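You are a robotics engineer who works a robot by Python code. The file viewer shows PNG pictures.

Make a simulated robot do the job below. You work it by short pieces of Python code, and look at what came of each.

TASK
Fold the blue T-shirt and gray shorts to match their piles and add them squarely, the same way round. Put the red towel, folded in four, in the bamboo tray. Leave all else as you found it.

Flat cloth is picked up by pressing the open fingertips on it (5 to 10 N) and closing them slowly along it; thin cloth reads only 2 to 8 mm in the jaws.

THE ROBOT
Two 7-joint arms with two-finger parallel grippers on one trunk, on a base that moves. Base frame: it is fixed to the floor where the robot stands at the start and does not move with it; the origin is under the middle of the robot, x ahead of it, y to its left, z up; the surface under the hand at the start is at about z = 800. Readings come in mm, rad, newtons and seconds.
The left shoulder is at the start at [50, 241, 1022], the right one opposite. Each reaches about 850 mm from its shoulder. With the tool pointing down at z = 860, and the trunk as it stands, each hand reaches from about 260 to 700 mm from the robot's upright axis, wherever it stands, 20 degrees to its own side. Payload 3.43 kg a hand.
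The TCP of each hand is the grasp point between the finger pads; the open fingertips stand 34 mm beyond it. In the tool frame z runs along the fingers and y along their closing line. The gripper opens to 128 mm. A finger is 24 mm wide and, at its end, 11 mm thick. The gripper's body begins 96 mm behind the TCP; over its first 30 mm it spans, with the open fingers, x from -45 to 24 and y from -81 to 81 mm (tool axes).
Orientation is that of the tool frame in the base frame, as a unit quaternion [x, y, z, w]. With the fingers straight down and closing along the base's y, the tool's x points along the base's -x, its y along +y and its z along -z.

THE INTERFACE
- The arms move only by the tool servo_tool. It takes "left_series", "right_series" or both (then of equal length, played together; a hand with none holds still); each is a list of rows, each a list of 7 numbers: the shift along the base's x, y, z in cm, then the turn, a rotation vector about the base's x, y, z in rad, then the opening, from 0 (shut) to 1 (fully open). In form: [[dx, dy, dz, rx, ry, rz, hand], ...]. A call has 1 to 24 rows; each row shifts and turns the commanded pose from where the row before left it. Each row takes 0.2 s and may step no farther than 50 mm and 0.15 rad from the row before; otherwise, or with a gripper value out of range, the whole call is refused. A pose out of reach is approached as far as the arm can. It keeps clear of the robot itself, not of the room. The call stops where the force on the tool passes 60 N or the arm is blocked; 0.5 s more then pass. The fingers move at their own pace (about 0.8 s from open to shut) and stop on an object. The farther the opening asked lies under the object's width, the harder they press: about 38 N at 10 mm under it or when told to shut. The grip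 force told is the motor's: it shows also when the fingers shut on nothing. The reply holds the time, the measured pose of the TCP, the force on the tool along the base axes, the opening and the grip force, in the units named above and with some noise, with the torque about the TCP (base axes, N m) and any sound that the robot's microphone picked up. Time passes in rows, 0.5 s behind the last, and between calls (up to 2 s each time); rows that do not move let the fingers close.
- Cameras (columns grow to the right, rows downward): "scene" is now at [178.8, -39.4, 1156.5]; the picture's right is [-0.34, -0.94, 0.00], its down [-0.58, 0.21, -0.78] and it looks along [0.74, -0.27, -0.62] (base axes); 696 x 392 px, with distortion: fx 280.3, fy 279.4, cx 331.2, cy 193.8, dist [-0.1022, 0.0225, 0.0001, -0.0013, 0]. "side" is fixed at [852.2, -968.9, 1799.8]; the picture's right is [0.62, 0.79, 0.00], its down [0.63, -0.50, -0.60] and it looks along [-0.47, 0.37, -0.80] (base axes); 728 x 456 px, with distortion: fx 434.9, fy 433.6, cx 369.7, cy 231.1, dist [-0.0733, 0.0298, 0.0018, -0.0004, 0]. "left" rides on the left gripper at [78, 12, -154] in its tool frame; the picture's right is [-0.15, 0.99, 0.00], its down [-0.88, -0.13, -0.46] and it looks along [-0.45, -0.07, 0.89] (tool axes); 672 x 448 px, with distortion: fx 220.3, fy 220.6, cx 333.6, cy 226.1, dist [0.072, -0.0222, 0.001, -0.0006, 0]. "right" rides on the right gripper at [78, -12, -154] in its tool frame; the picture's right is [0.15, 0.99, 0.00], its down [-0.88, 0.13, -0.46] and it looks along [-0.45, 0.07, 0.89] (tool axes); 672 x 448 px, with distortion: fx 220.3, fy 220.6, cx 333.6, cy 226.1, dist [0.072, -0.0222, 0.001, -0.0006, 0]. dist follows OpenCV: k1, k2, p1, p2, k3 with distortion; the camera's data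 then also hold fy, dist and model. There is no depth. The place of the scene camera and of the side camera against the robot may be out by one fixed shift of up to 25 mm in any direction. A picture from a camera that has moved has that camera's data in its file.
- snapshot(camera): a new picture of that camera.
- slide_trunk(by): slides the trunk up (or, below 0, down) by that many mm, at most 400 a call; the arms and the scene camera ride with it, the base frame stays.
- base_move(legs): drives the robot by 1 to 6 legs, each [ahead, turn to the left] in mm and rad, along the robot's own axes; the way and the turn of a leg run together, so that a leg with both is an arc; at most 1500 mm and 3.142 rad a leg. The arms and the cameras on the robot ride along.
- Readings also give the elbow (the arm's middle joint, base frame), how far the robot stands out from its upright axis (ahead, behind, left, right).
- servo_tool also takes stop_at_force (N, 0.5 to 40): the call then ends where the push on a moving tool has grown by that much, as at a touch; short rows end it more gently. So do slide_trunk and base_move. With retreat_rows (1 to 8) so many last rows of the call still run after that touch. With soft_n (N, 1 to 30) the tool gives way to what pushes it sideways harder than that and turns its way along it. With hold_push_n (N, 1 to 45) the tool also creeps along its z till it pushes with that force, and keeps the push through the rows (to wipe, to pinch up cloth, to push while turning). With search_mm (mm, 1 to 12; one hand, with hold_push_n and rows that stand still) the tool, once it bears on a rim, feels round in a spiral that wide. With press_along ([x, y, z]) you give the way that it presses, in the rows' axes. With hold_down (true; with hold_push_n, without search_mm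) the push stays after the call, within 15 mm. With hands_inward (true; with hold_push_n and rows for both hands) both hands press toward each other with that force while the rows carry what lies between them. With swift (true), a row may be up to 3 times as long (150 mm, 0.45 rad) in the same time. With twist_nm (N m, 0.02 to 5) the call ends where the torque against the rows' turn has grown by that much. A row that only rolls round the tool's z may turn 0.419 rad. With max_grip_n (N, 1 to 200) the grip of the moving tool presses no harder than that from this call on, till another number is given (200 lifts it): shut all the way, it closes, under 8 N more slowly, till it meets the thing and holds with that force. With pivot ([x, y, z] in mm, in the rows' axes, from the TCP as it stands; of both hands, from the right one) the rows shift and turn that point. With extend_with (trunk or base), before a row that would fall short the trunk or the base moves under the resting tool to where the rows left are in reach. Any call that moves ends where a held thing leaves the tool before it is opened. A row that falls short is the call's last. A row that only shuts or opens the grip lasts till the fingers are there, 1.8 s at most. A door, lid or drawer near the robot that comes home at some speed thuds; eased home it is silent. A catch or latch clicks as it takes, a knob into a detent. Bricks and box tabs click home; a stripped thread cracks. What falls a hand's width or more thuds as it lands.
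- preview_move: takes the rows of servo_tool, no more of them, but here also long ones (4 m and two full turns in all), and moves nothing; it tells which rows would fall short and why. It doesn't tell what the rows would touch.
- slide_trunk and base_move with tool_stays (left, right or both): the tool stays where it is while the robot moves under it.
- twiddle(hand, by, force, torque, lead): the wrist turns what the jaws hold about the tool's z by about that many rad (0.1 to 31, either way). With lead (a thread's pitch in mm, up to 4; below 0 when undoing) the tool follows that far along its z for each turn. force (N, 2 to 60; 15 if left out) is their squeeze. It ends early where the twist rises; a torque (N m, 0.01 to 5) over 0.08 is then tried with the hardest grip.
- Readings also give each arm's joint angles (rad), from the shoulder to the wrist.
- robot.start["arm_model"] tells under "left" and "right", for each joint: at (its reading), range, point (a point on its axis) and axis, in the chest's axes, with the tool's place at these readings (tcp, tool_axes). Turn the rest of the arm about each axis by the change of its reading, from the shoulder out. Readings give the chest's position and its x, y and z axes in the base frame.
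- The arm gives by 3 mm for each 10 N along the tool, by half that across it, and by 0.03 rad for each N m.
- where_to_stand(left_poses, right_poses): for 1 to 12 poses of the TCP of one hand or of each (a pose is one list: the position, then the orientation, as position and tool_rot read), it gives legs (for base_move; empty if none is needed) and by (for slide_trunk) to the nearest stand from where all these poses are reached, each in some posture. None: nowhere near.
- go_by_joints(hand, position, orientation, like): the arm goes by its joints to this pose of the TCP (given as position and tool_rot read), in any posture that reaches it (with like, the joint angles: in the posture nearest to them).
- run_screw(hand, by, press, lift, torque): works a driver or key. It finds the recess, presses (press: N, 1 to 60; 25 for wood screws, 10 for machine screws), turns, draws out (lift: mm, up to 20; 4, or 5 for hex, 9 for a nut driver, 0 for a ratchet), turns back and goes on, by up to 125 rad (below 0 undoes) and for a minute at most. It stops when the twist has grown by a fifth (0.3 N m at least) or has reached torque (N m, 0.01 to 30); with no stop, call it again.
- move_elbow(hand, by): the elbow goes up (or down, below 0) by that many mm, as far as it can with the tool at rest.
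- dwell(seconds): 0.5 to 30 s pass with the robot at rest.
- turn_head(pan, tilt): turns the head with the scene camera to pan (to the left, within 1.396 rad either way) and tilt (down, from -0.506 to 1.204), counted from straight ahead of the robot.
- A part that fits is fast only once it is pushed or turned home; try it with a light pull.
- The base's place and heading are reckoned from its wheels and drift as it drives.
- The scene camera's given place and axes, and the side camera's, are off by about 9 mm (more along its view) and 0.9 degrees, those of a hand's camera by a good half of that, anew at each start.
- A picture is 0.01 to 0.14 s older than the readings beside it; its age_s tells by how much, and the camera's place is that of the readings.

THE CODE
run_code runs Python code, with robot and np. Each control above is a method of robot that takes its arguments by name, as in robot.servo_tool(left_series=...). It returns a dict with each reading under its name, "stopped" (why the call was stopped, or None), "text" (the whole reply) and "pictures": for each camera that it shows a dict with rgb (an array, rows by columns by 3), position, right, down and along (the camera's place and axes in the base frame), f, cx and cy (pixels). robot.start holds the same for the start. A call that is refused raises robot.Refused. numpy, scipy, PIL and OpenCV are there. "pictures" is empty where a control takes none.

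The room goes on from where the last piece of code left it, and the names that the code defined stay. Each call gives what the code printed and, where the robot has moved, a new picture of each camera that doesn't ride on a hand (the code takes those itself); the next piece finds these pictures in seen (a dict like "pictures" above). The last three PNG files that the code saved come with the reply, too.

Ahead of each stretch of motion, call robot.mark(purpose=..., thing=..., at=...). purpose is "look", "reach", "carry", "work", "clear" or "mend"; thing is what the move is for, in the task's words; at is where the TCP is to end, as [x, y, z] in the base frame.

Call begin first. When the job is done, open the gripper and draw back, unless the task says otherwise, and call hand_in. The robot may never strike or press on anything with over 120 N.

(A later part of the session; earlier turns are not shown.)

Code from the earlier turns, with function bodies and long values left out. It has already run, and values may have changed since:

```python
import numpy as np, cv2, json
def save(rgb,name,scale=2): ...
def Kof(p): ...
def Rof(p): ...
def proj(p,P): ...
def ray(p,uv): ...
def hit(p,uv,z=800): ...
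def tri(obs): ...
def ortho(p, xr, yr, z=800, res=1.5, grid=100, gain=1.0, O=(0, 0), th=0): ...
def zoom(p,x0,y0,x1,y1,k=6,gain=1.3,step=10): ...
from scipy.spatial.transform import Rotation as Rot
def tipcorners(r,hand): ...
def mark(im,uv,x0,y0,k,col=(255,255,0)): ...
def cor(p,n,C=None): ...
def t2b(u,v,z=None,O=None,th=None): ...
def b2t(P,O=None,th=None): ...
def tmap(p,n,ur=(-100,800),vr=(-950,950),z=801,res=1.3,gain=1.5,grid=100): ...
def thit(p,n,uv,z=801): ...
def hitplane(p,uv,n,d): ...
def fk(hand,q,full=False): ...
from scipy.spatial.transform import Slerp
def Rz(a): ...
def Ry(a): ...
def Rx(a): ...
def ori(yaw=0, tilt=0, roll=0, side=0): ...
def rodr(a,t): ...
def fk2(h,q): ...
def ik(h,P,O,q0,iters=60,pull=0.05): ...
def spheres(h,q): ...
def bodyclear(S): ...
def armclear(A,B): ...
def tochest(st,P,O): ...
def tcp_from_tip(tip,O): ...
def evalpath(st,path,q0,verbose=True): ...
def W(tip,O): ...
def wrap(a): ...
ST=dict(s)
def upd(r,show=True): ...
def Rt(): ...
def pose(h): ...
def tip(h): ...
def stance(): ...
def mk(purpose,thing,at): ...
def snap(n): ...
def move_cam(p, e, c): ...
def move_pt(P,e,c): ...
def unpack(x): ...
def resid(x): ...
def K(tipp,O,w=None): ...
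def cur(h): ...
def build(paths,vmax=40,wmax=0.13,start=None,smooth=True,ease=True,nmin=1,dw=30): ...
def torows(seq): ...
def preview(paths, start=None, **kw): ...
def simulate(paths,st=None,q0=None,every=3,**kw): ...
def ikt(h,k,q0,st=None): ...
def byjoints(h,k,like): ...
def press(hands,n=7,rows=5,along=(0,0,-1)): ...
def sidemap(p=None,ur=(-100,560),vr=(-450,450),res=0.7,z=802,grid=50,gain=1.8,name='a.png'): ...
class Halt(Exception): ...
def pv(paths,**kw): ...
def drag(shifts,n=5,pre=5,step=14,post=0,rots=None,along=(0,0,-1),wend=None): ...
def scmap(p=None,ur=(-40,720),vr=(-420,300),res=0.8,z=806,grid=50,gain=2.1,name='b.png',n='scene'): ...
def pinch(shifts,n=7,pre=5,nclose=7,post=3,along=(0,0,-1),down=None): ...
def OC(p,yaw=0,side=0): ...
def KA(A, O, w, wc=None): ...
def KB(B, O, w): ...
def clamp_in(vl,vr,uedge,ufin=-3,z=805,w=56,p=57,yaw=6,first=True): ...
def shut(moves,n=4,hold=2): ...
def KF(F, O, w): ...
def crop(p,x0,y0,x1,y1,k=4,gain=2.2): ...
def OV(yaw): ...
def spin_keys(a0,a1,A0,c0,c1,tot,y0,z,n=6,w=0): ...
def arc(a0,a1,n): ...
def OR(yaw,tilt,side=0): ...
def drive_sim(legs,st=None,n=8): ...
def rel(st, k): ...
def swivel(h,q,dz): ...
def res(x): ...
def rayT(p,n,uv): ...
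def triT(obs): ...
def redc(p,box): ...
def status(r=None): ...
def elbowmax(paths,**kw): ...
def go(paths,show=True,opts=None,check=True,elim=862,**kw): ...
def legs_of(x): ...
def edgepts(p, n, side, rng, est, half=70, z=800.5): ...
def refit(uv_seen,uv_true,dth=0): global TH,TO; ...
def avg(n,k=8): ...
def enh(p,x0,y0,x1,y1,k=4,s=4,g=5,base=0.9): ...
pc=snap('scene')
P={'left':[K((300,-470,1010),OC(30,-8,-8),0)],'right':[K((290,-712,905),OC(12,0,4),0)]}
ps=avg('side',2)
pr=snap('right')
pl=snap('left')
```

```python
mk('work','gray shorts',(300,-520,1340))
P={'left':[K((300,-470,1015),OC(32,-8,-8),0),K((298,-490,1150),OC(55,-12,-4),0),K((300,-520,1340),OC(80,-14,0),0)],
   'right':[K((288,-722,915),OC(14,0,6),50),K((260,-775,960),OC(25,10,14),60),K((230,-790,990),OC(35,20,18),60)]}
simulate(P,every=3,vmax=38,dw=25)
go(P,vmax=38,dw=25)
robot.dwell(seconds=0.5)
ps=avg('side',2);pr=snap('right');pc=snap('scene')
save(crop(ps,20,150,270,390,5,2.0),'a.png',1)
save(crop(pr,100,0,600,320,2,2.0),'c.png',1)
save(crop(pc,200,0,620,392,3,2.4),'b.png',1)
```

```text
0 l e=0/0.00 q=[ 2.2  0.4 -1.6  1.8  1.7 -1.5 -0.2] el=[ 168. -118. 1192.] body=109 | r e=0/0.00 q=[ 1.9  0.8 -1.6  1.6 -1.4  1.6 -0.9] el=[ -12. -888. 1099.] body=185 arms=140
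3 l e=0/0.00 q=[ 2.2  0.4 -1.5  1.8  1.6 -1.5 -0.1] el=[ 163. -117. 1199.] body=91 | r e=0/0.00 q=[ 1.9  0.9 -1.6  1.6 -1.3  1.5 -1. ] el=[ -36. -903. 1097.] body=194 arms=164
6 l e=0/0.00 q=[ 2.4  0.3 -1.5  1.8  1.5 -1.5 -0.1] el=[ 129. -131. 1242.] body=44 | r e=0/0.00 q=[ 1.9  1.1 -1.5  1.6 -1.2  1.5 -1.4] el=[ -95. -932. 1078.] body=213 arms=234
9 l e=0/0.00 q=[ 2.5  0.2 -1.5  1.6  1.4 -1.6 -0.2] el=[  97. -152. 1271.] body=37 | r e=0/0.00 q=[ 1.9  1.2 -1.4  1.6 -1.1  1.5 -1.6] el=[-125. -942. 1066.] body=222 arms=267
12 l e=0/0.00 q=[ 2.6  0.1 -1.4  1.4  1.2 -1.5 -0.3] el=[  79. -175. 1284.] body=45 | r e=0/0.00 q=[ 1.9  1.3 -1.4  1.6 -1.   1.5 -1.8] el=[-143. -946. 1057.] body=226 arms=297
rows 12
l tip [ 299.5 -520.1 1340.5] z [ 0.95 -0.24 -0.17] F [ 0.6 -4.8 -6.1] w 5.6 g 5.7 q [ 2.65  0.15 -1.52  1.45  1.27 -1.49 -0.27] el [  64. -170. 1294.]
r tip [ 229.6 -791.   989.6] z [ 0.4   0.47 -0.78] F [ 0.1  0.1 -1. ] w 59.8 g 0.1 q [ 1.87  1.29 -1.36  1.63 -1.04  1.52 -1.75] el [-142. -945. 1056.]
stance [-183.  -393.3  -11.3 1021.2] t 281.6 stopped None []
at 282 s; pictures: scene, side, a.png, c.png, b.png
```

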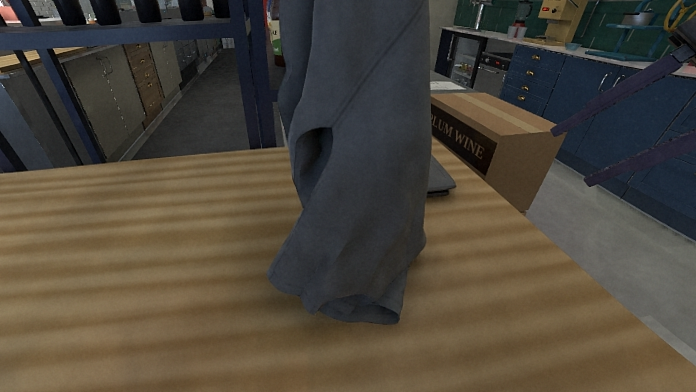

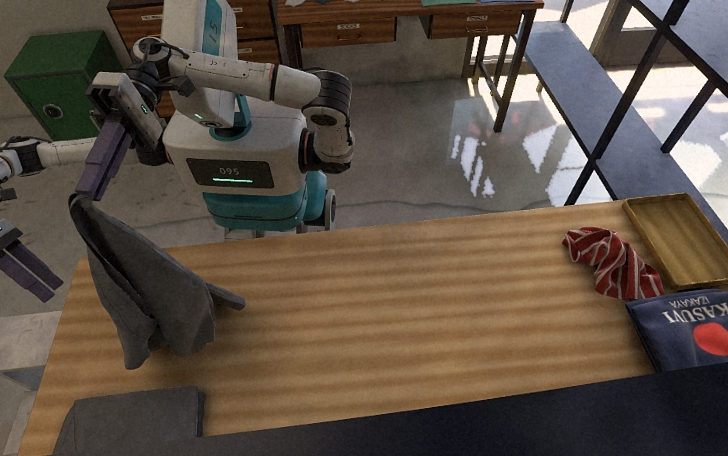

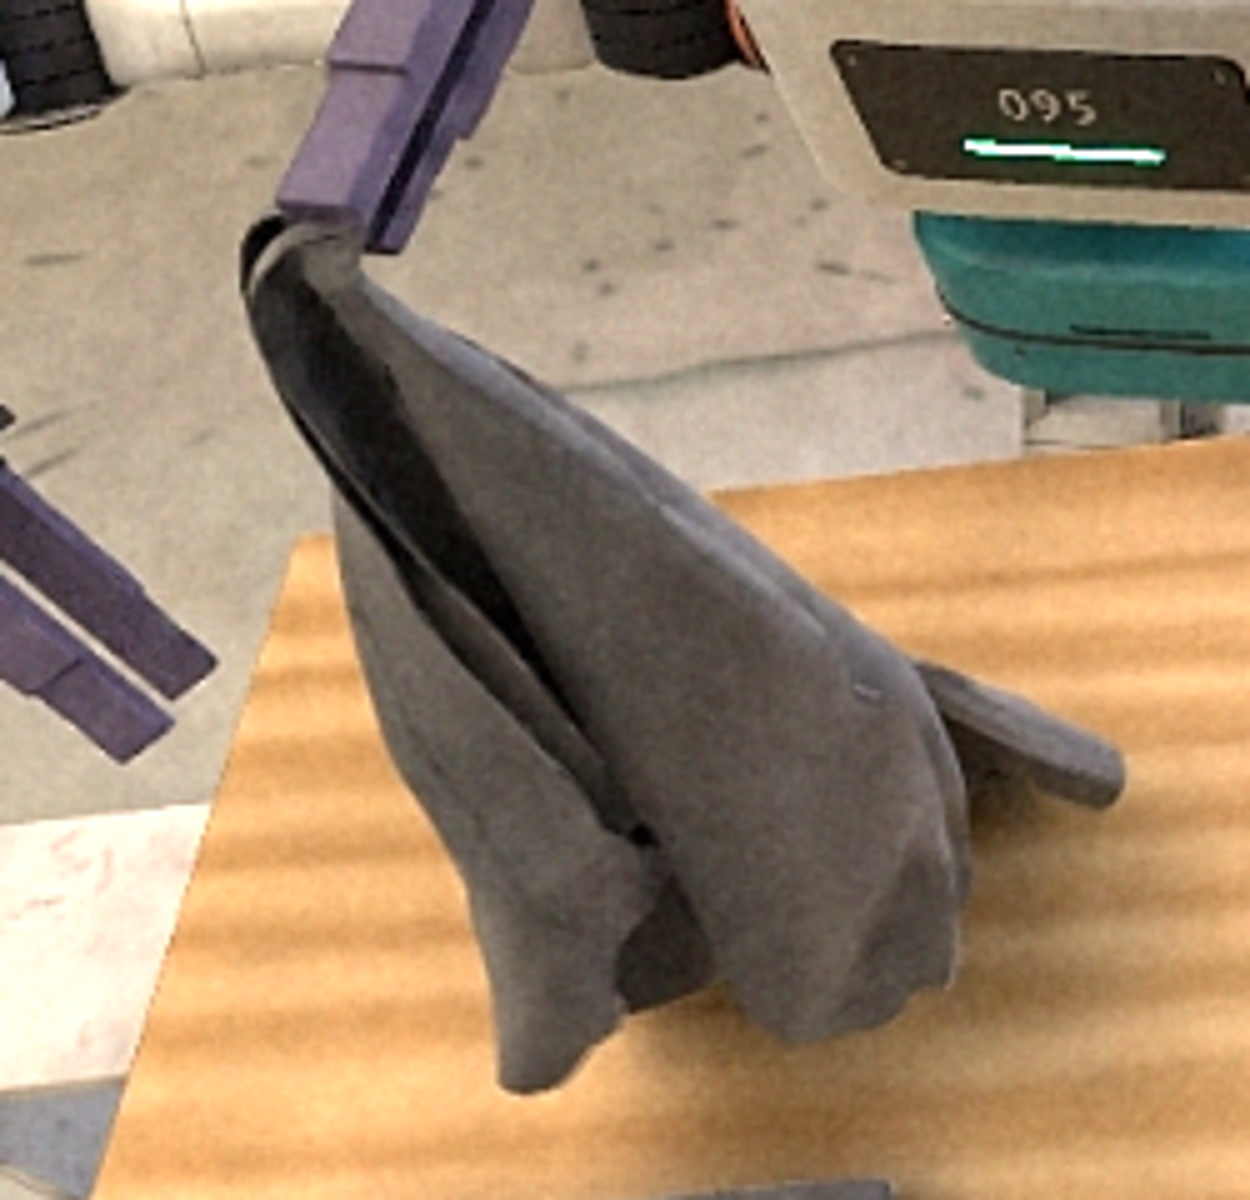

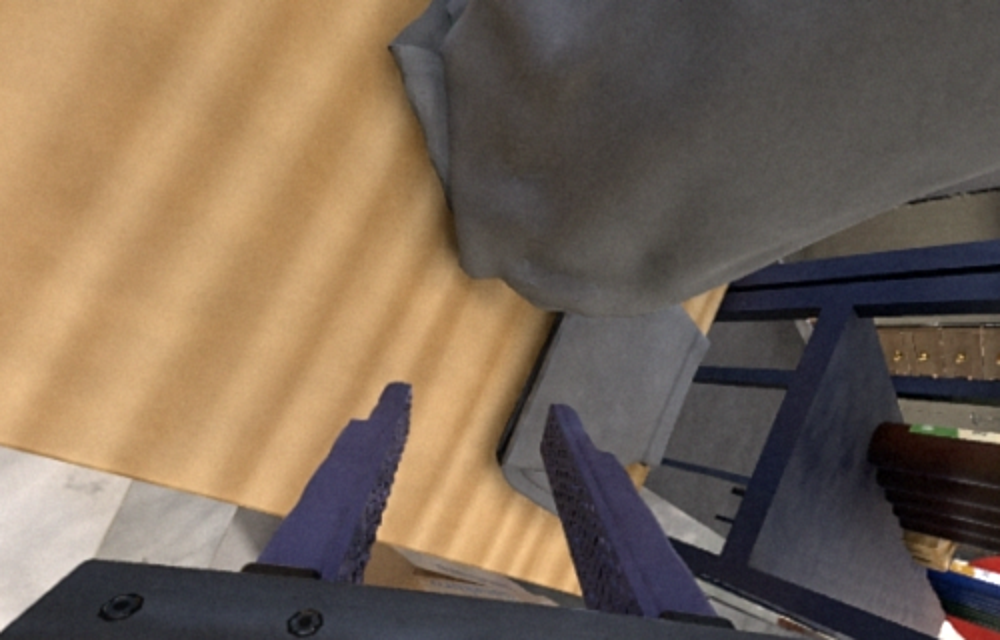

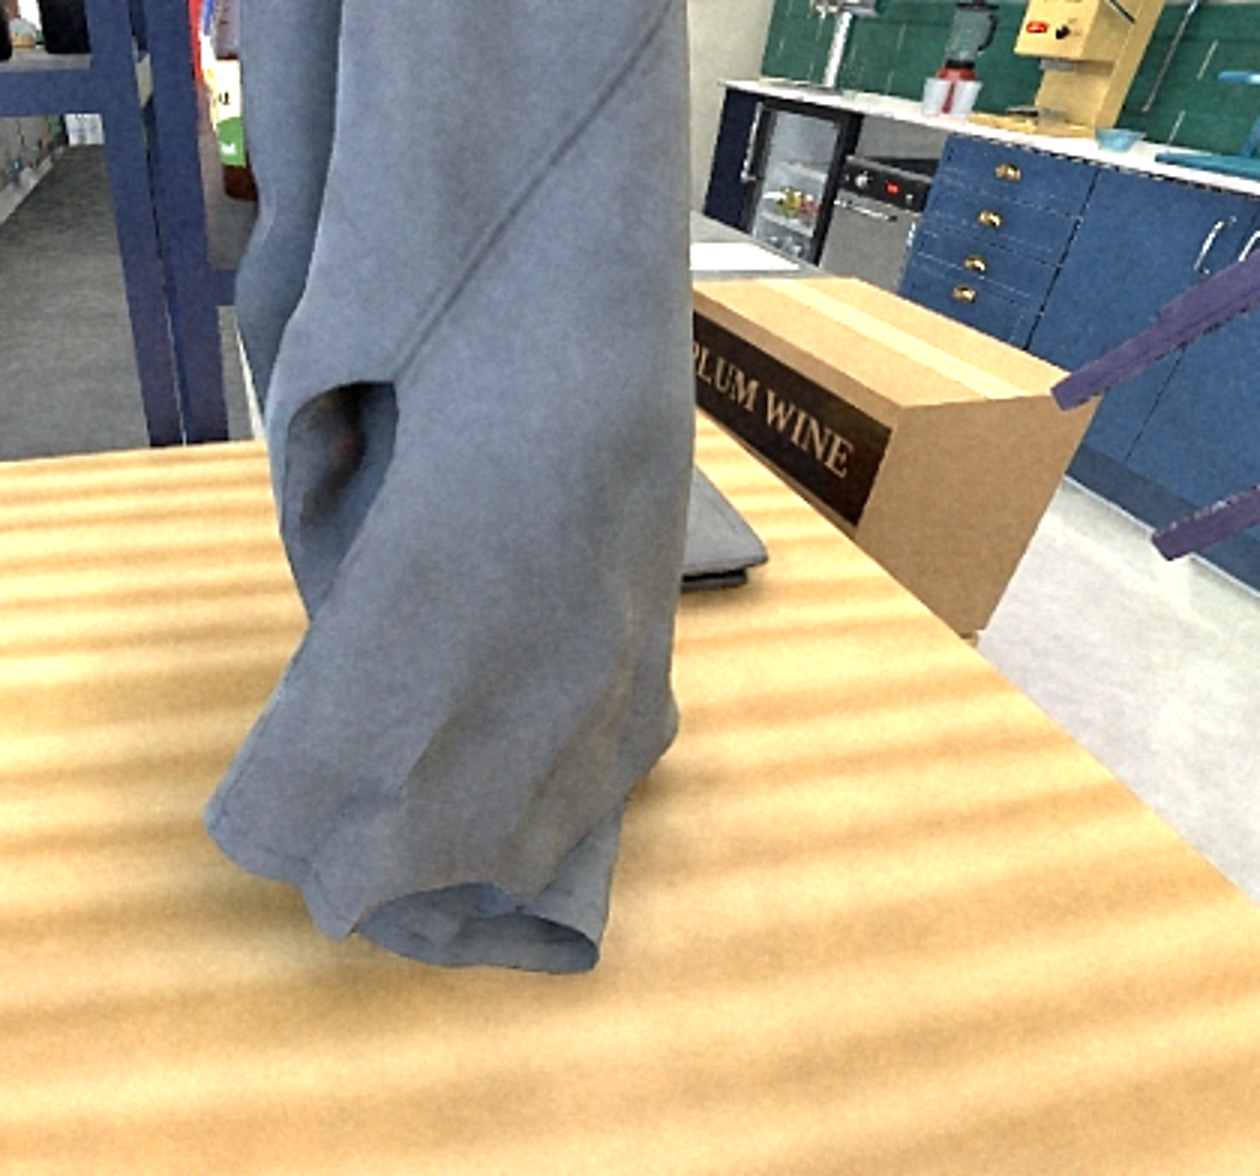

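```python
for z in(920,960,1000): print(z,thit(ps,'side',[(150,319)],z=z).round()[:,:2].tolist())
mk('work','gray shorts',(235,-500,1505))
upd(robot.slide_trunk(by=185),False)
P={'left':[K((270,-510,1520),OC(58,-65),0),K((235,-500,1505),OC(35,-125),0)],
   'right':[K((235,-775,1170),ori(45,45,180),60),K((240,-750,1165),ori(75,55,180),60)]}
simulate(P,every=3,wmax=0.11);pv(P,wmax=0.11)
```

```text
920 [[283.0, -606.0]]
960 [[304.0, -586.0]]
1000 [[326.0, -566.0]]
0 l e=0/0.00 q=[ 2.6  0.2 -1.5  1.5  1.2 -1.5 -0.3] el=[  69. -170. 1476.] body=44 | r e=0/0.00 q=[ 1.9  1.3 -1.4  1.6 -1.   1.5 -1.8] el=[-142. -946. 1243.] body=226 arms=298
3 l e=0/0.00 q=[ 2.5  0.3 -1.3  1.5  1.3 -1.5 -0.5] el=[  94. -142. 1458.] body=72 | r e=0/0.00 q=[ 1.9  1.3 -1.4  1.6 -1.   1.5 -1.5] el=[-147. -947. 1240.] body=227 arms=326
6 l e=0/0.00 q=[ 2.4  0.3 -1.2  1.4  1.5 -1.4 -0.8] el=[ 116. -122. 1437.] body=115 | r e=0/0.00 q=[ 1.9  1.3 -1.4  1.7 -1.   1.4 -1.2] el=[-154. -948. 1237.] body=228 arms=335
9 l e=0/0.00 q=[ 2.3  0.3 -1.1  1.3  1.6 -1.4 -1.1] el=[ 132. -120. 1422.] body=122 | r e=0/0.00 q=[ 1.9  1.4 -1.4  1.7 -1.   1.4 -0.9] el=[-161. -948. 1234.] body=230 arms=340
12 l e=0/0.00 q=[ 2.3  0.3 -1.   1.1  1.8 -1.5 -1.4] el=[ 141. -134. 1416.] body=117 | r e=0/0.00 q=[ 1.8  1.4 -1.4  1.8 -1.   1.3 -0.5] el=[-168. -949. 1231.] body=231 arms=350
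15 l e=0/0.00 q=[ 2.3  0.2 -0.9  0.7  1.9 -1.7 -1.8] el=[ 132. -174. 1427.] body=98 | r e=0/0.00 q=[ 1.8  1.3 -1.4  1.7 -0.9  1.4 -0.7] el=[-156. -948. 1229.] body=229 arms=362
18 l e=11/0.04 q=[ 2.5 -0.1 -0.9  0.1  1.9 -2.  -2.3] el=[  82. -244. 1456.] body=60 | r e=0/0.00 q=[ 1.7  1.3 -1.3  1.5 -0.8  1.4 -0.9] el=[-137. -946. 1227.] body=226 arms=368
21 l e=16/0.25 q=[ 2.5 -0.1 -0.9  0.1  2.  -2.  -2.5] el=[  86. -249. 1451.] body=58 | r e=0/0.00 q=[ 1.7  1.2 -1.3  1.4 -0.7  1.5 -1.1] el=[-114. -942. 1225.] body=221 arms=361
23 l e=22/0.36 q=[ 2.4 -0.1 -0.9  0.1  2.  -2.  -2.6] el=[  87. -254. 1449.] body=56 | r e=0/0.00 q=[ 1.7  1.2 -1.3  1.4 -0.7  1.6 -1.2] el=[-101. -939. 1225.] body=218 arms=355
23 left hand would fall short: row 18, 19, 20, 21, 22 (row 18: the arm is stretched; short by 1.0 mm and 0.105 rad; no clear posture reaches the last pose from here; it does with the base 600.0 mm ahead and 0.0 to the left; with extend_with the robot looks for a place from which the rows are in reach)
at 286 s; pictures: scene, side
```

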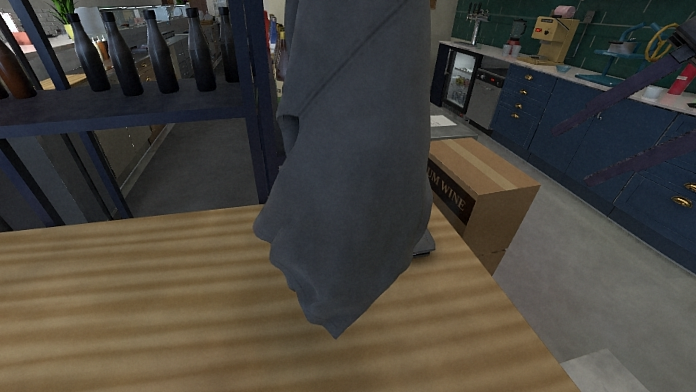

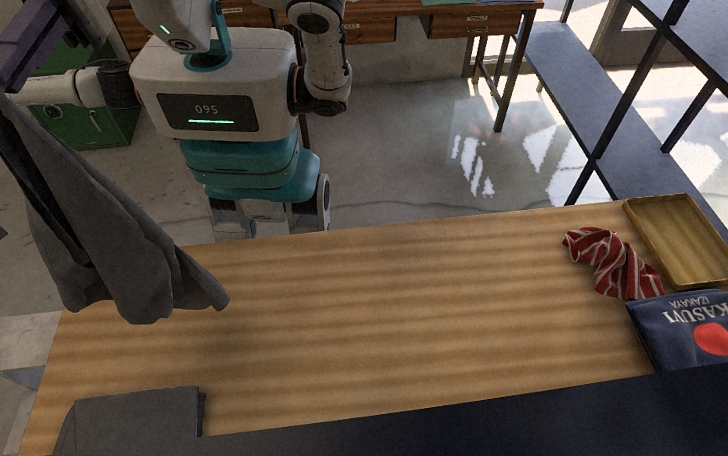

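```python
ps=avg('side',2);save(crop(ps,0,80,240,340,5,2.2),'a.png',1)
q0=np.array(ST['left_joint angles'])
for yaw in(-95,-110,-125):
  for pit in(60,75,90):
    for tp in[(200,-560,1505),(200,-480,1505),(170,-620,1505)]:
        q,e1,e2=ikt('left',K(tp,OC(pit,yaw),0),q0)
        if e1<1 and e2<0.01: print(yaw,pit,tp,q.round(2),round(bodyclear(spheres('left',q))))
```

```text
-95 60 (200, -560, 1505) [ 2.14  0.17 -0.78  1.    2.   -1.55 -1.73] 102
-95 60 (200, -480, 1505) [ 2.12  0.36 -0.75  1.13  2.09 -1.63 -1.71] 129
-95 60 (170, -620, 1505) [ 2.18  0.04 -0.81  0.96  1.95 -1.47 -1.68] 83
-95 75 (200, -560, 1505) [ 1.91  0.31 -0.69  1.36  1.94 -1.26 -1.63] 128
-95 75 (200, -480, 1505) [ 1.87  0.47 -0.6   1.45  2.04 -1.36 -1.63] 151
-95 75 (170, -620, 1505) [ 1.96  0.19 -0.77  1.35  1.88 -1.16 -1.55] 110
-95 90 (200, -560, 1505) [ 1.71  0.4  -0.67  1.63  1.89 -0.93 -1.59] 146
-95 90 (200, -480, 1505) [ 1.63  0.55 -0.51  1.7   2.   -1.06 -1.61] 160
-95 90 (170, -620, 1505) [ 1.8   0.31 -0.82  1.62  1.81 -0.79 -1.48] 124
-110 60 (200, -560, 1505) [ 2.17  0.02 -0.68  0.61  2.05 -1.75 -2.08] 80
-110 60 (200, -480, 1505) [ 2.11  0.23 -0.68  0.82  2.15 -1.81 -2.  ] 111
-110 60 (170, -620, 1505) [ 2.2  -0.1  -0.69  0.57  2.02 -1.66 -2.05] 61
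-110 75 (200, -560, 1505) [ 1.88  0.14 -0.55  1.06  2.05 -1.48 -1.94] 109
-110 75 (200, -480, 1505) [ 1.83  0.31 -0.48  1.17  2.13 -1.57 -1.89] 132
-110 75 (170, -620, 1505) [ 1.91  0.04 -0.61  1.06  2.01 -1.37 -1.9 ] 93
-110 90 (200, -560, 1505) [ 1.62  0.17 -0.44  1.34  2.   -1.24 -1.89] 120
-110 90 (200, -480, 1505) [ 1.57  0.3  -0.32  1.43  2.08 -1.35 -1.84] 138
-110 90 (170, -620, 1505) [ 1.66  0.08 -0.55  1.35  1.96 -1.1  -1.86] 108
-125 75 (200, -560, 1505) [ 2.   -0.04 -0.44  0.54  2.09 -1.77 -2.27] 78
-125 75 (200, -480, 1505) [ 1.91  0.14 -0.42  0.78  2.19 -1.82 -2.14] 107
-125 75 (170, -620, 1505) [ 2.02 -0.15 -0.47  0.54  2.08 -1.66 -2.26] 62
-125 90 (200, -560, 1505) [ 1.69 -0.01 -0.32  0.96  2.11 -1.53 -2.14] 97
-125 90 (200, -480, 1505) [ 1.63  0.13 -0.24  1.1   2.17 -1.61 -2.03] 117
-125 90 (170, -620, 1505) [ 1.71 -0.1  -0.4   0.97  2.09 -1.4  -2.15] 84
at 288 s; pictures: a.png
```

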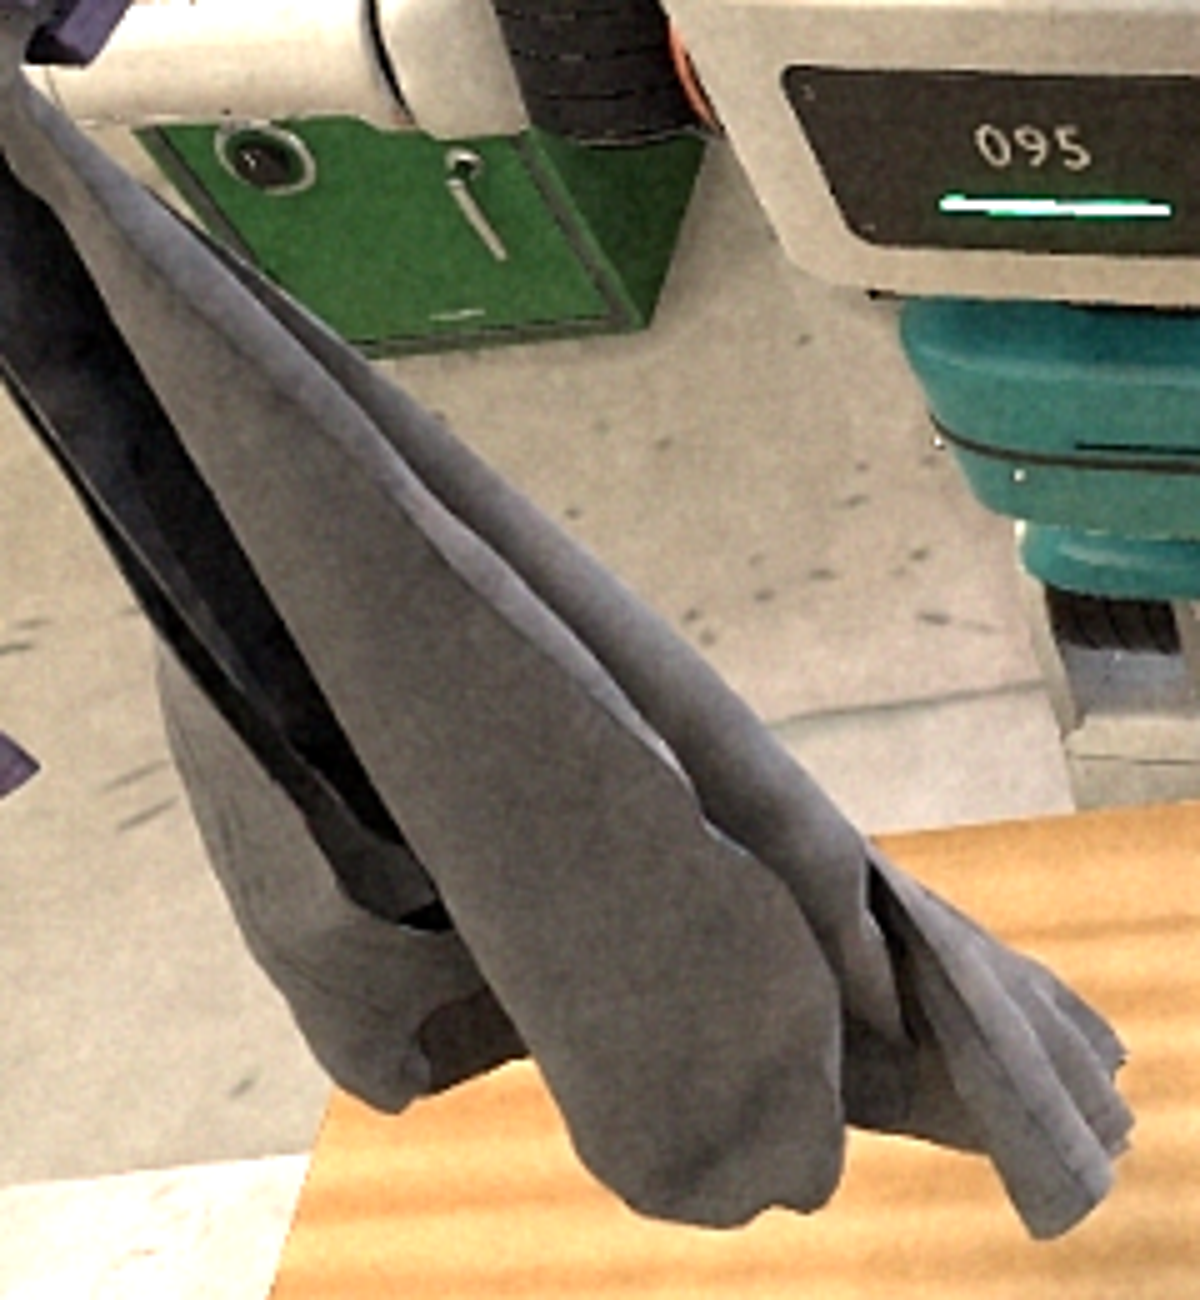

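```python
P={'left':[K((265,-510,1520),OC(84,-65),0),K((215,-490,1510),OC(88,-120),0)],
   'right':[K((228,-770,1150),ori(40,50,180),60),K((225,-730,1110),ori(80,68,180),60)]}
simulate(P,every=3,wmax=0.11)
go(P,wmax=0.11)
upd(robot.dwell(seconds=1.0),False)
ps=snap('side');pr=snap('right');pc=snap('scene')
save(crop(ps,0,60,240,340,4,2.2),'a.png',1)
save(crop(pr,100,0,600,320,2,2.0),'c.png',1)
save(crop(pc,150,0,620,392,2,2.4),'b.png',1)
```

```text
0 l e=0/0.00 q=[ 2.6  0.2 -1.5  1.5  1.2 -1.5 -0.3] el=[  69. -170. 1476.] body=44 | r e=0/0.00 q=[ 1.9  1.3 -1.4  1.6 -1.   1.5 -1.8] el=[-142. -946. 1243.] body=226 arms=298
3 l e=0/0.00 q=[ 2.5  0.3 -1.4  1.6  1.2 -1.4 -0.4] el=[  99. -133. 1453.] body=56 | r e=0/0.00 q=[ 1.9  1.3 -1.4  1.7 -1.   1.5 -1.5] el=[-153. -948. 1237.] body=228 arms=321
6 l e=0/0.00 q=[ 2.4  0.4 -1.2  1.7  1.2 -1.3 -0.5] el=[ 127.  -94. 1420.] body=77 | r e=0/0.00 q=[ 1.8  1.4 -1.4  1.7 -1.   1.4 -1.2] el=[-170. -949. 1230.] body=231 arms=343
9 l e=0/0.00 q=[ 2.2  0.5 -1.1  1.7  1.3 -1.1 -0.7] el=[ 148.  -66. 1383.] body=110 | r e=0/0.00 q=[ 1.8  1.5 -1.4  1.8 -1.   1.3 -0.9] el=[-188. -950. 1223.] body=234 arms=350
12 l e=0/0.00 q=[ 2.1  0.6 -1.   1.7  1.5 -1.  -1. ] el=[ 165.  -50. 1347.] body=140 | r e=0/0.00 q=[ 1.8  1.5 -1.4  1.9 -1.   1.2 -0.5] el=[-205. -949. 1218.] body=236 arms=361
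15 l e=0/0.00 q=[ 1.9  0.6 -0.8  1.6  1.9 -1.  -1.4] el=[ 187.  -58. 1304.] body=163 | r e=0/0.00 q=[ 1.7  1.5 -1.4  1.8 -0.8  1.2 -0.8] el=[-198. -950. 1215.] body=235 arms=390
18 l e=0/0.00 q=[ 1.7  0.5 -0.6  1.4  2.1 -1.2 -1.8] el=[ 210.  -99. 1271.] body=151 | r e=0/0.00 q=[ 1.6  1.4 -1.4  1.6 -0.6  1.3 -1.2] el=[-169. -950. 1209.] body=232 arms=417
21 l e=0/0.00 q=[ 1.7  0.3 -0.4  1.1  2.2 -1.5 -2. ] el=[ 219. -156. 1263.] body=130 | r e=0/0.00 q=[ 1.5  1.3 -1.4  1.4 -0.5  1.4 -1.4] el=[-125. -945. 1197.] body=224 arms=437
22 l e=0/0.00 q=[ 1.7  0.2 -0.4  1.1  2.2 -1.5 -2.1] el=[ 219. -167. 1264.] body=125 | r e=0/0.00 q=[ 1.4  1.2 -1.4  1.4 -0.4  1.5 -1.5] el=[-117. -943. 1194.] body=222 arms=440
rows 22
l tip [ 214.2 -489.2 1511. ] z [-0.5  -0.86 -0.03] F [ 0.3 -2.9 -2.6] w 5.6 g 5.7 q [ 1.77  0.35 -0.66  1.09  2.49 -1.41 -2.18] el [ 215. -131. 1282.]
r tip [ 225.3 -730.  1110.6] z [ 0.16  0.91 -0.38] F [-1.8 -2.5  0.3] w 59.8 g 0.1 q [ 1.57  1.23 -1.55  1.39 -0.4   1.46 -1.51] el [-117. -943. 1207.]
stance [-183.  -393.3  -11.3 1207. ] t 294.9 stopped None []
at 296 s; pictures: scene, side, a.png, c.png, b.png
```

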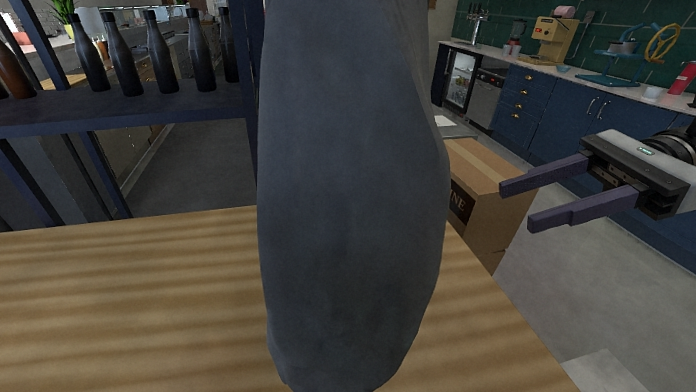

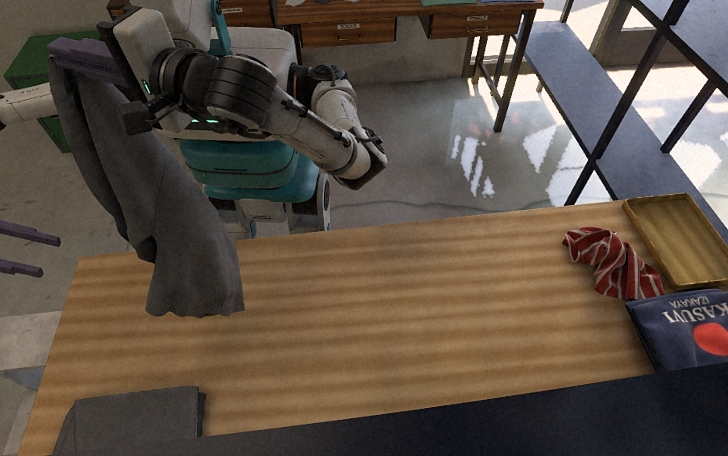

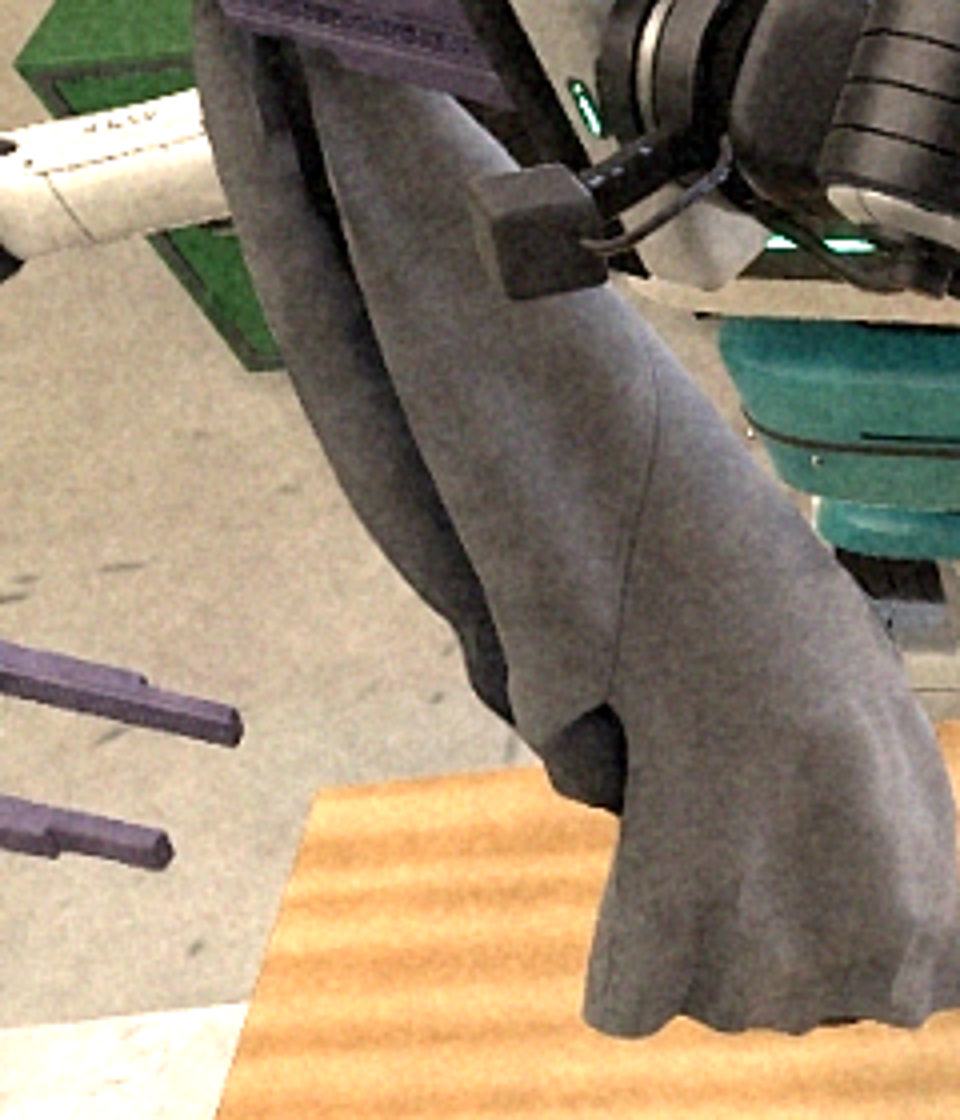

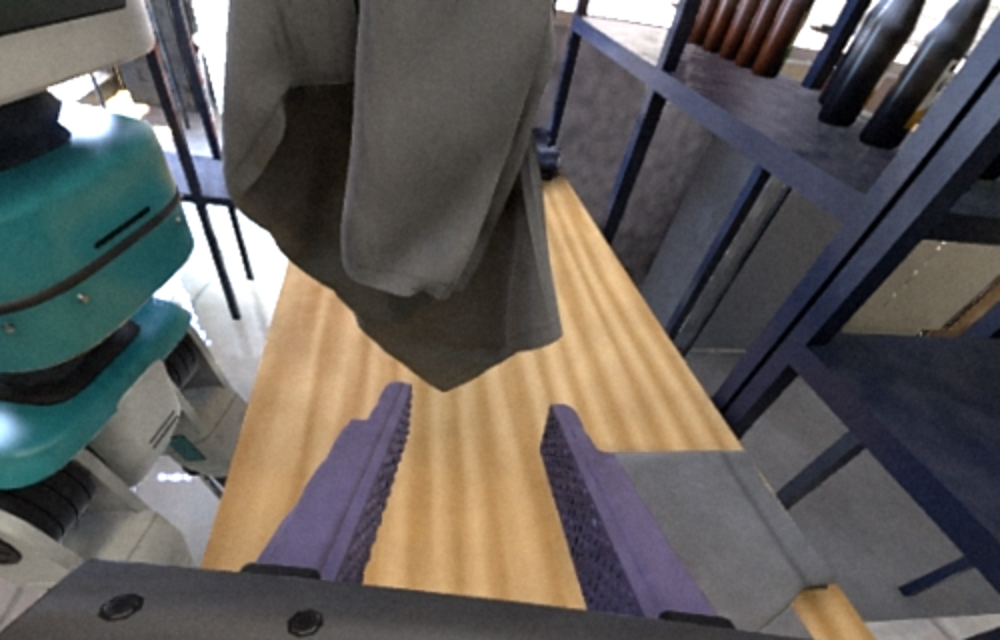

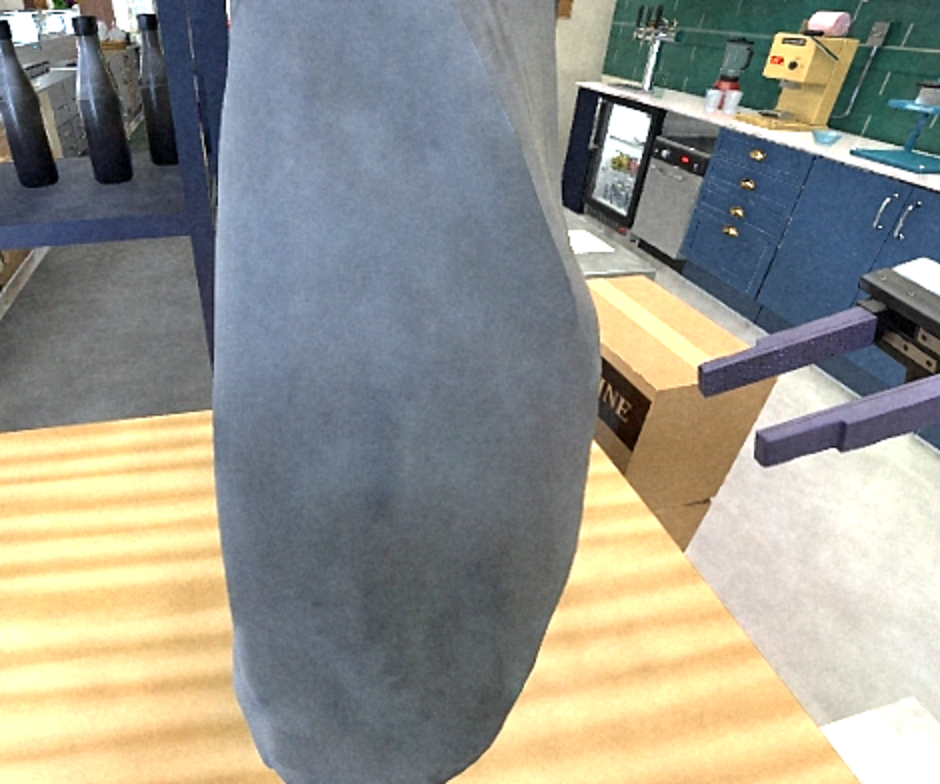

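```python
pr0=pr;mk('reach','gray shorts',(215,-670,1235))
P={'right':[K((215,-675,1235),ori(88,85,180),50)]}
simulate(P,every=2);go(P,vmax=35)
pr=avg('right',2);ps=snap('side')
save(np.hstack([crop(pr,200,0,460,300,3,2.0),enh(pr,200,0,460,300,3,g=3)]),'c.png',1)
save(crop(pr0,200,0,400,220,4,2.2),'b.png',1)
```

```text
0 l e=0/0.00 q=[ 1.8  0.3 -0.7  1.1  2.5 -1.4 -2.2] el=[ 213. -131. 1282.] body=138 | r e=0/0.00 q=[ 1.6  1.2 -1.5  1.4 -0.4  1.5 -1.5] el=[-117. -944. 1206.] body=222 arms=439
2 l e=0/0.00 q=[ 1.8  0.3 -0.7  1.1  2.5 -1.4 -2.2] el=[ 213. -131. 1282.] body=138 | r e=0/0.00 q=[ 1.6  1.2 -1.5  1.4 -0.3  1.5 -1.5] el=[-109. -942. 1207.] body=220 arms=406
4 l e=0/0.00 q=[ 1.8  0.3 -0.7  1.1  2.5 -1.4 -2.2] el=[ 213. -131. 1282.] body=138 | r e=0/0.00 q=[ 1.6  1.2 -1.4  1.4 -0.2  1.5 -1.4] el=[ -95. -938. 1209.] body=217 arms=345
5 l e=0/0.00 q=[ 1.8  0.3 -0.7  1.1  2.5 -1.4 -2.2] el=[ 213. -131. 1282.] body=138 | r e=0/0.00 q=[ 1.6  1.1 -1.4  1.4 -0.1  1.5 -1.4] el=[ -91. -937. 1209.] body=216 arms=330
rows 5
l tip [ 214.3 -489.7 1510.4] z [-0.5  -0.86 -0.03] F [-0.1 -2.  -3.4] w 5.6 g 6.0 q [ 1.78  0.34 -0.66  1.09  2.49 -1.41 -2.17] el [ 215. -132. 1281.]
r tip [ 214.2 -674.7 1235.5] z [ 0.03  1.   -0.09] F [-3.7 -2.9  0.2] w 49.7 g 0.1 q [ 1.61  1.15 -1.46  1.39 -0.11  1.51 -1.41] el [ -92. -936. 1215.]
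stance [-183.  -393.3  -11.3 1206.1] t 297.7 stopped None []
at 298 s; pictures: scene, side, c.png, b.png
```

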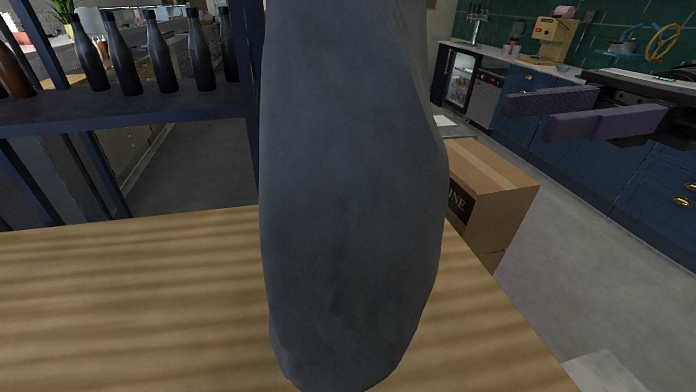

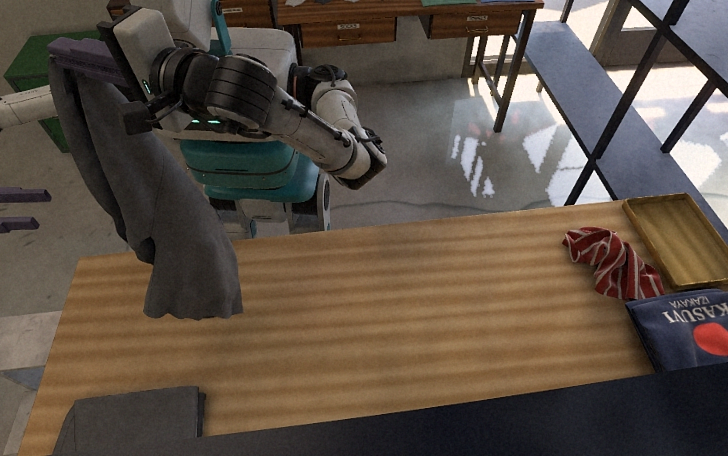

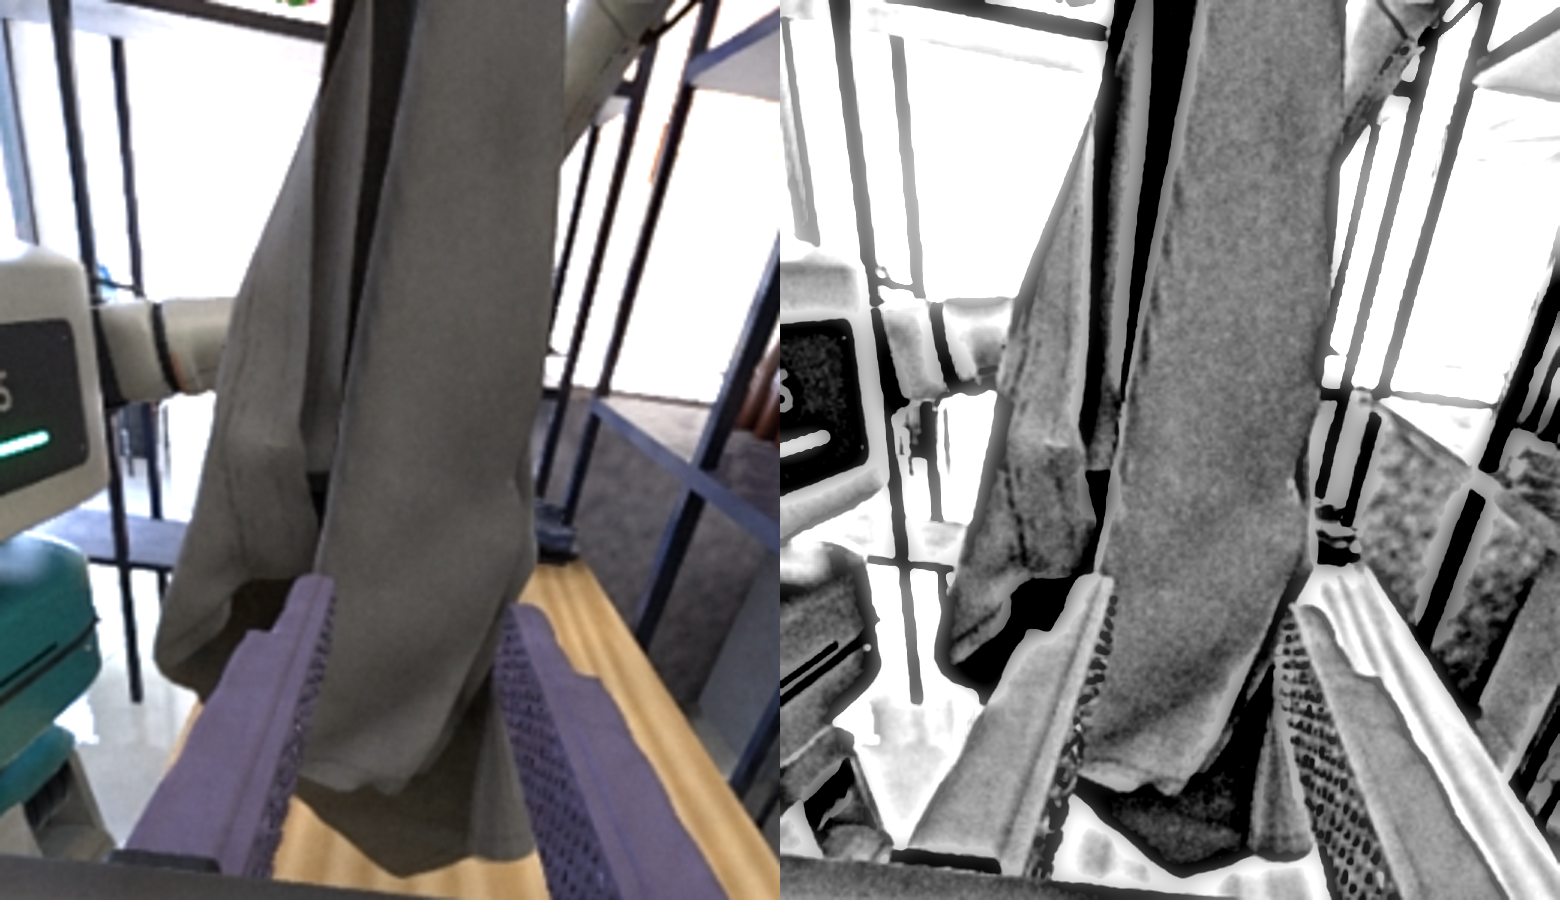

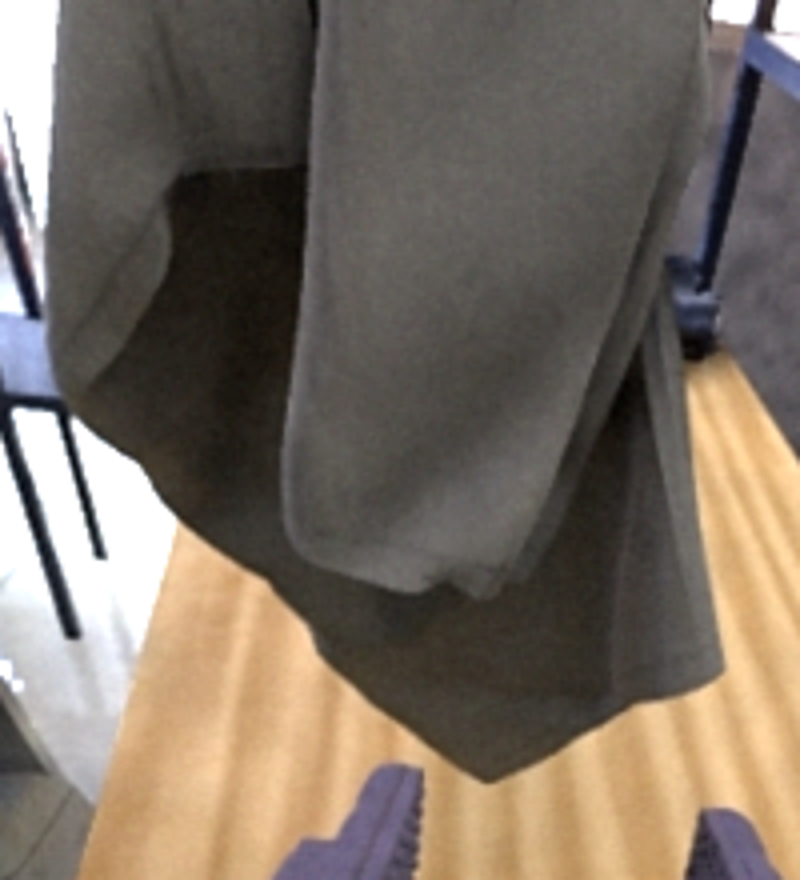

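```python
for nm,a,b in[('band seam end',(244.5,43.8),(283.3,192.7)),('hip',(214,99),(254,222)),('legB bl',(273,137),(300,259)),('legB br',(321,149),(335,264)),('tip',(322,195),(334,292))]:
    print(nm,triT([(pr0,'right',a),(pr,'right',b)]))
for p_,uv in[(pr0,(276,41)),(pr,(305,192)),(pr,(301,156)),(pr,(301,146)),(pr,(304,60)),(pr,(308,20)),(pr,(318,120))]:
    c,d=rayT(p_,'right',uv);print(uv,[ (c+d*(v-c[1])/d[1]).round().tolist() for v in(-560,-530,-500)])
print(c)
```

```text
band seam end (array([ 132.6, -511.6, 1168. ]), [3.9, 3.9])
hip (array([  78.9, -503.4, 1098.8]), [4.2, 4.2])
legB bl (array([ 169. , -597.4, 1101.9]), [8.6, 8.6])
legB br (array([ 231.4, -557.2, 1064.7]), [4.8, 4.8])
tip (array([ 256. , -457.4,  881.3]), [4.0, 4.0])
(276, 41) [[169.0, -560.0, 1185.0], [167.0, -530.0, 1179.0], [165.0, -500.0, 1173.0]]
(305, 192) [[175.0, -560.0, 1196.0], [173.0, -530.0, 1182.0], [171.0, -500.0, 1169.0]]
(301, 156) [[167.0, -560.0, 1245.0], [164.0, -530.0, 1237.0], [161.0, -500.0, 1228.0]]
(301, 146) [[167.0, -560.0, 1257.0], [164.0, -530.0, 1250.0], [161.0, -500.0, 1243.0]]
(304, 60) [[166.0, -560.0, 1342.0], [163.0, -530.0, 1344.0], [160.0, -500.0, 1345.0]]
(308, 20) [[168.0, -560.0, 1372.0], [165.0, -530.0, 1377.0], [163.0, -500.0, 1382.0]]
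(318, 120) [[185.0, -560.0, 1289.0], [184.0, -530.0, 1285.0], [183.0, -500.0, 1282.0]]
[ 196.57056163 -851.18185981 1326.28915039]
at 298 s; pictures: none, as the robot has not moved
```

```python
OG=OC(130,70)@Rz(np.pi);G=np.array([158.,-490,1201])
print(OG.round(2))
mk('reach','gray shorts',tuple(G))
Om=Slerp([0,1],Rot.from_matrix([pose('right')[1],OG]))(0.6).as_matrix()
P={'right':[K((150,-680,1140),Om,50),K(G-125*OG[:,2],OG,50)]}
simulate({'right':P['right']+[K(G,OG,50)]},every=3);pv(P)
```

```text
[[ 0.94  0.22  0.26]
 [-0.34  0.6   0.72]
 [ 0.   -0.77  0.64]]
0 l e=0/0.00 q=[ 1.8  0.3 -0.7  1.1  2.5 -1.4 -2.2] el=[ 213. -132. 1282.] body=137 | r e=0/0.00 q=[ 1.6  1.1 -1.4  1.4 -0.1  1.5 -1.4] el=[ -92. -937. 1214.] body=216 arms=329
3 l e=0/0.00 q=[ 1.8  0.3 -0.7  1.1  2.5 -1.4 -2.2] el=[ 213. -132. 1282.] body=137 | r e=0/0.00 q=[ 1.4  1.2 -1.5  1.4  0.   1.5 -1.3] el=[-107. -941. 1188.] body=219 arms=369
6 l e=0/0.00 q=[ 1.8  0.3 -0.7  1.1  2.5 -1.4 -2.2] el=[ 213. -132. 1282.] body=137 | r e=0/0.00 q=[ 1.2  1.2 -1.5  1.5  0.2  1.6 -1.3] el=[-121. -941. 1163.] body=221 arms=407
9 l e=0/0.00 q=[ 1.8  0.3 -0.7  1.1  2.5 -1.4 -2.2] el=[ 213. -132. 1282.] body=137 | r e=0/0.00 q=[ 1.   1.2 -1.5  1.6  0.4  1.6 -1.1] el=[-138. -941. 1146.] body=223 arms=430
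12 l e=0/0.00 q=[ 1.8  0.3 -0.7  1.1  2.5 -1.4 -2.2] el=[ 213. -132. 1282.] body=137 | r e=0/0.00 q=[ 0.8  1.2 -1.6  1.8  0.5  1.4 -1.1] el=[-147. -937. 1124.] body=194 arms=420
15 l e=0/0.00 q=[ 1.8  0.3 -0.7  1.1  2.5 -1.4 -2.2] el=[ 213. -132. 1282.] body=137 | r e=0/0.00 q=[ 0.8  1.1 -1.5  2.1  0.6  1.1 -1.2] el=[-122. -924. 1097.] body=142 arms=354
17 l e=0/0.00 q=[ 1.8  0.3 -0.7  1.1  2.5 -1.4 -2.2] el=[ 213. -132. 1282.] body=137 | r e=0/0.00 q=[ 0.8  1.  -1.4  2.1  0.7  0.9 -1.2] el=[ -96. -914. 1089.] body=147 arms=300
14 every row is in reach
at 298 s; pictures: scene, side
```

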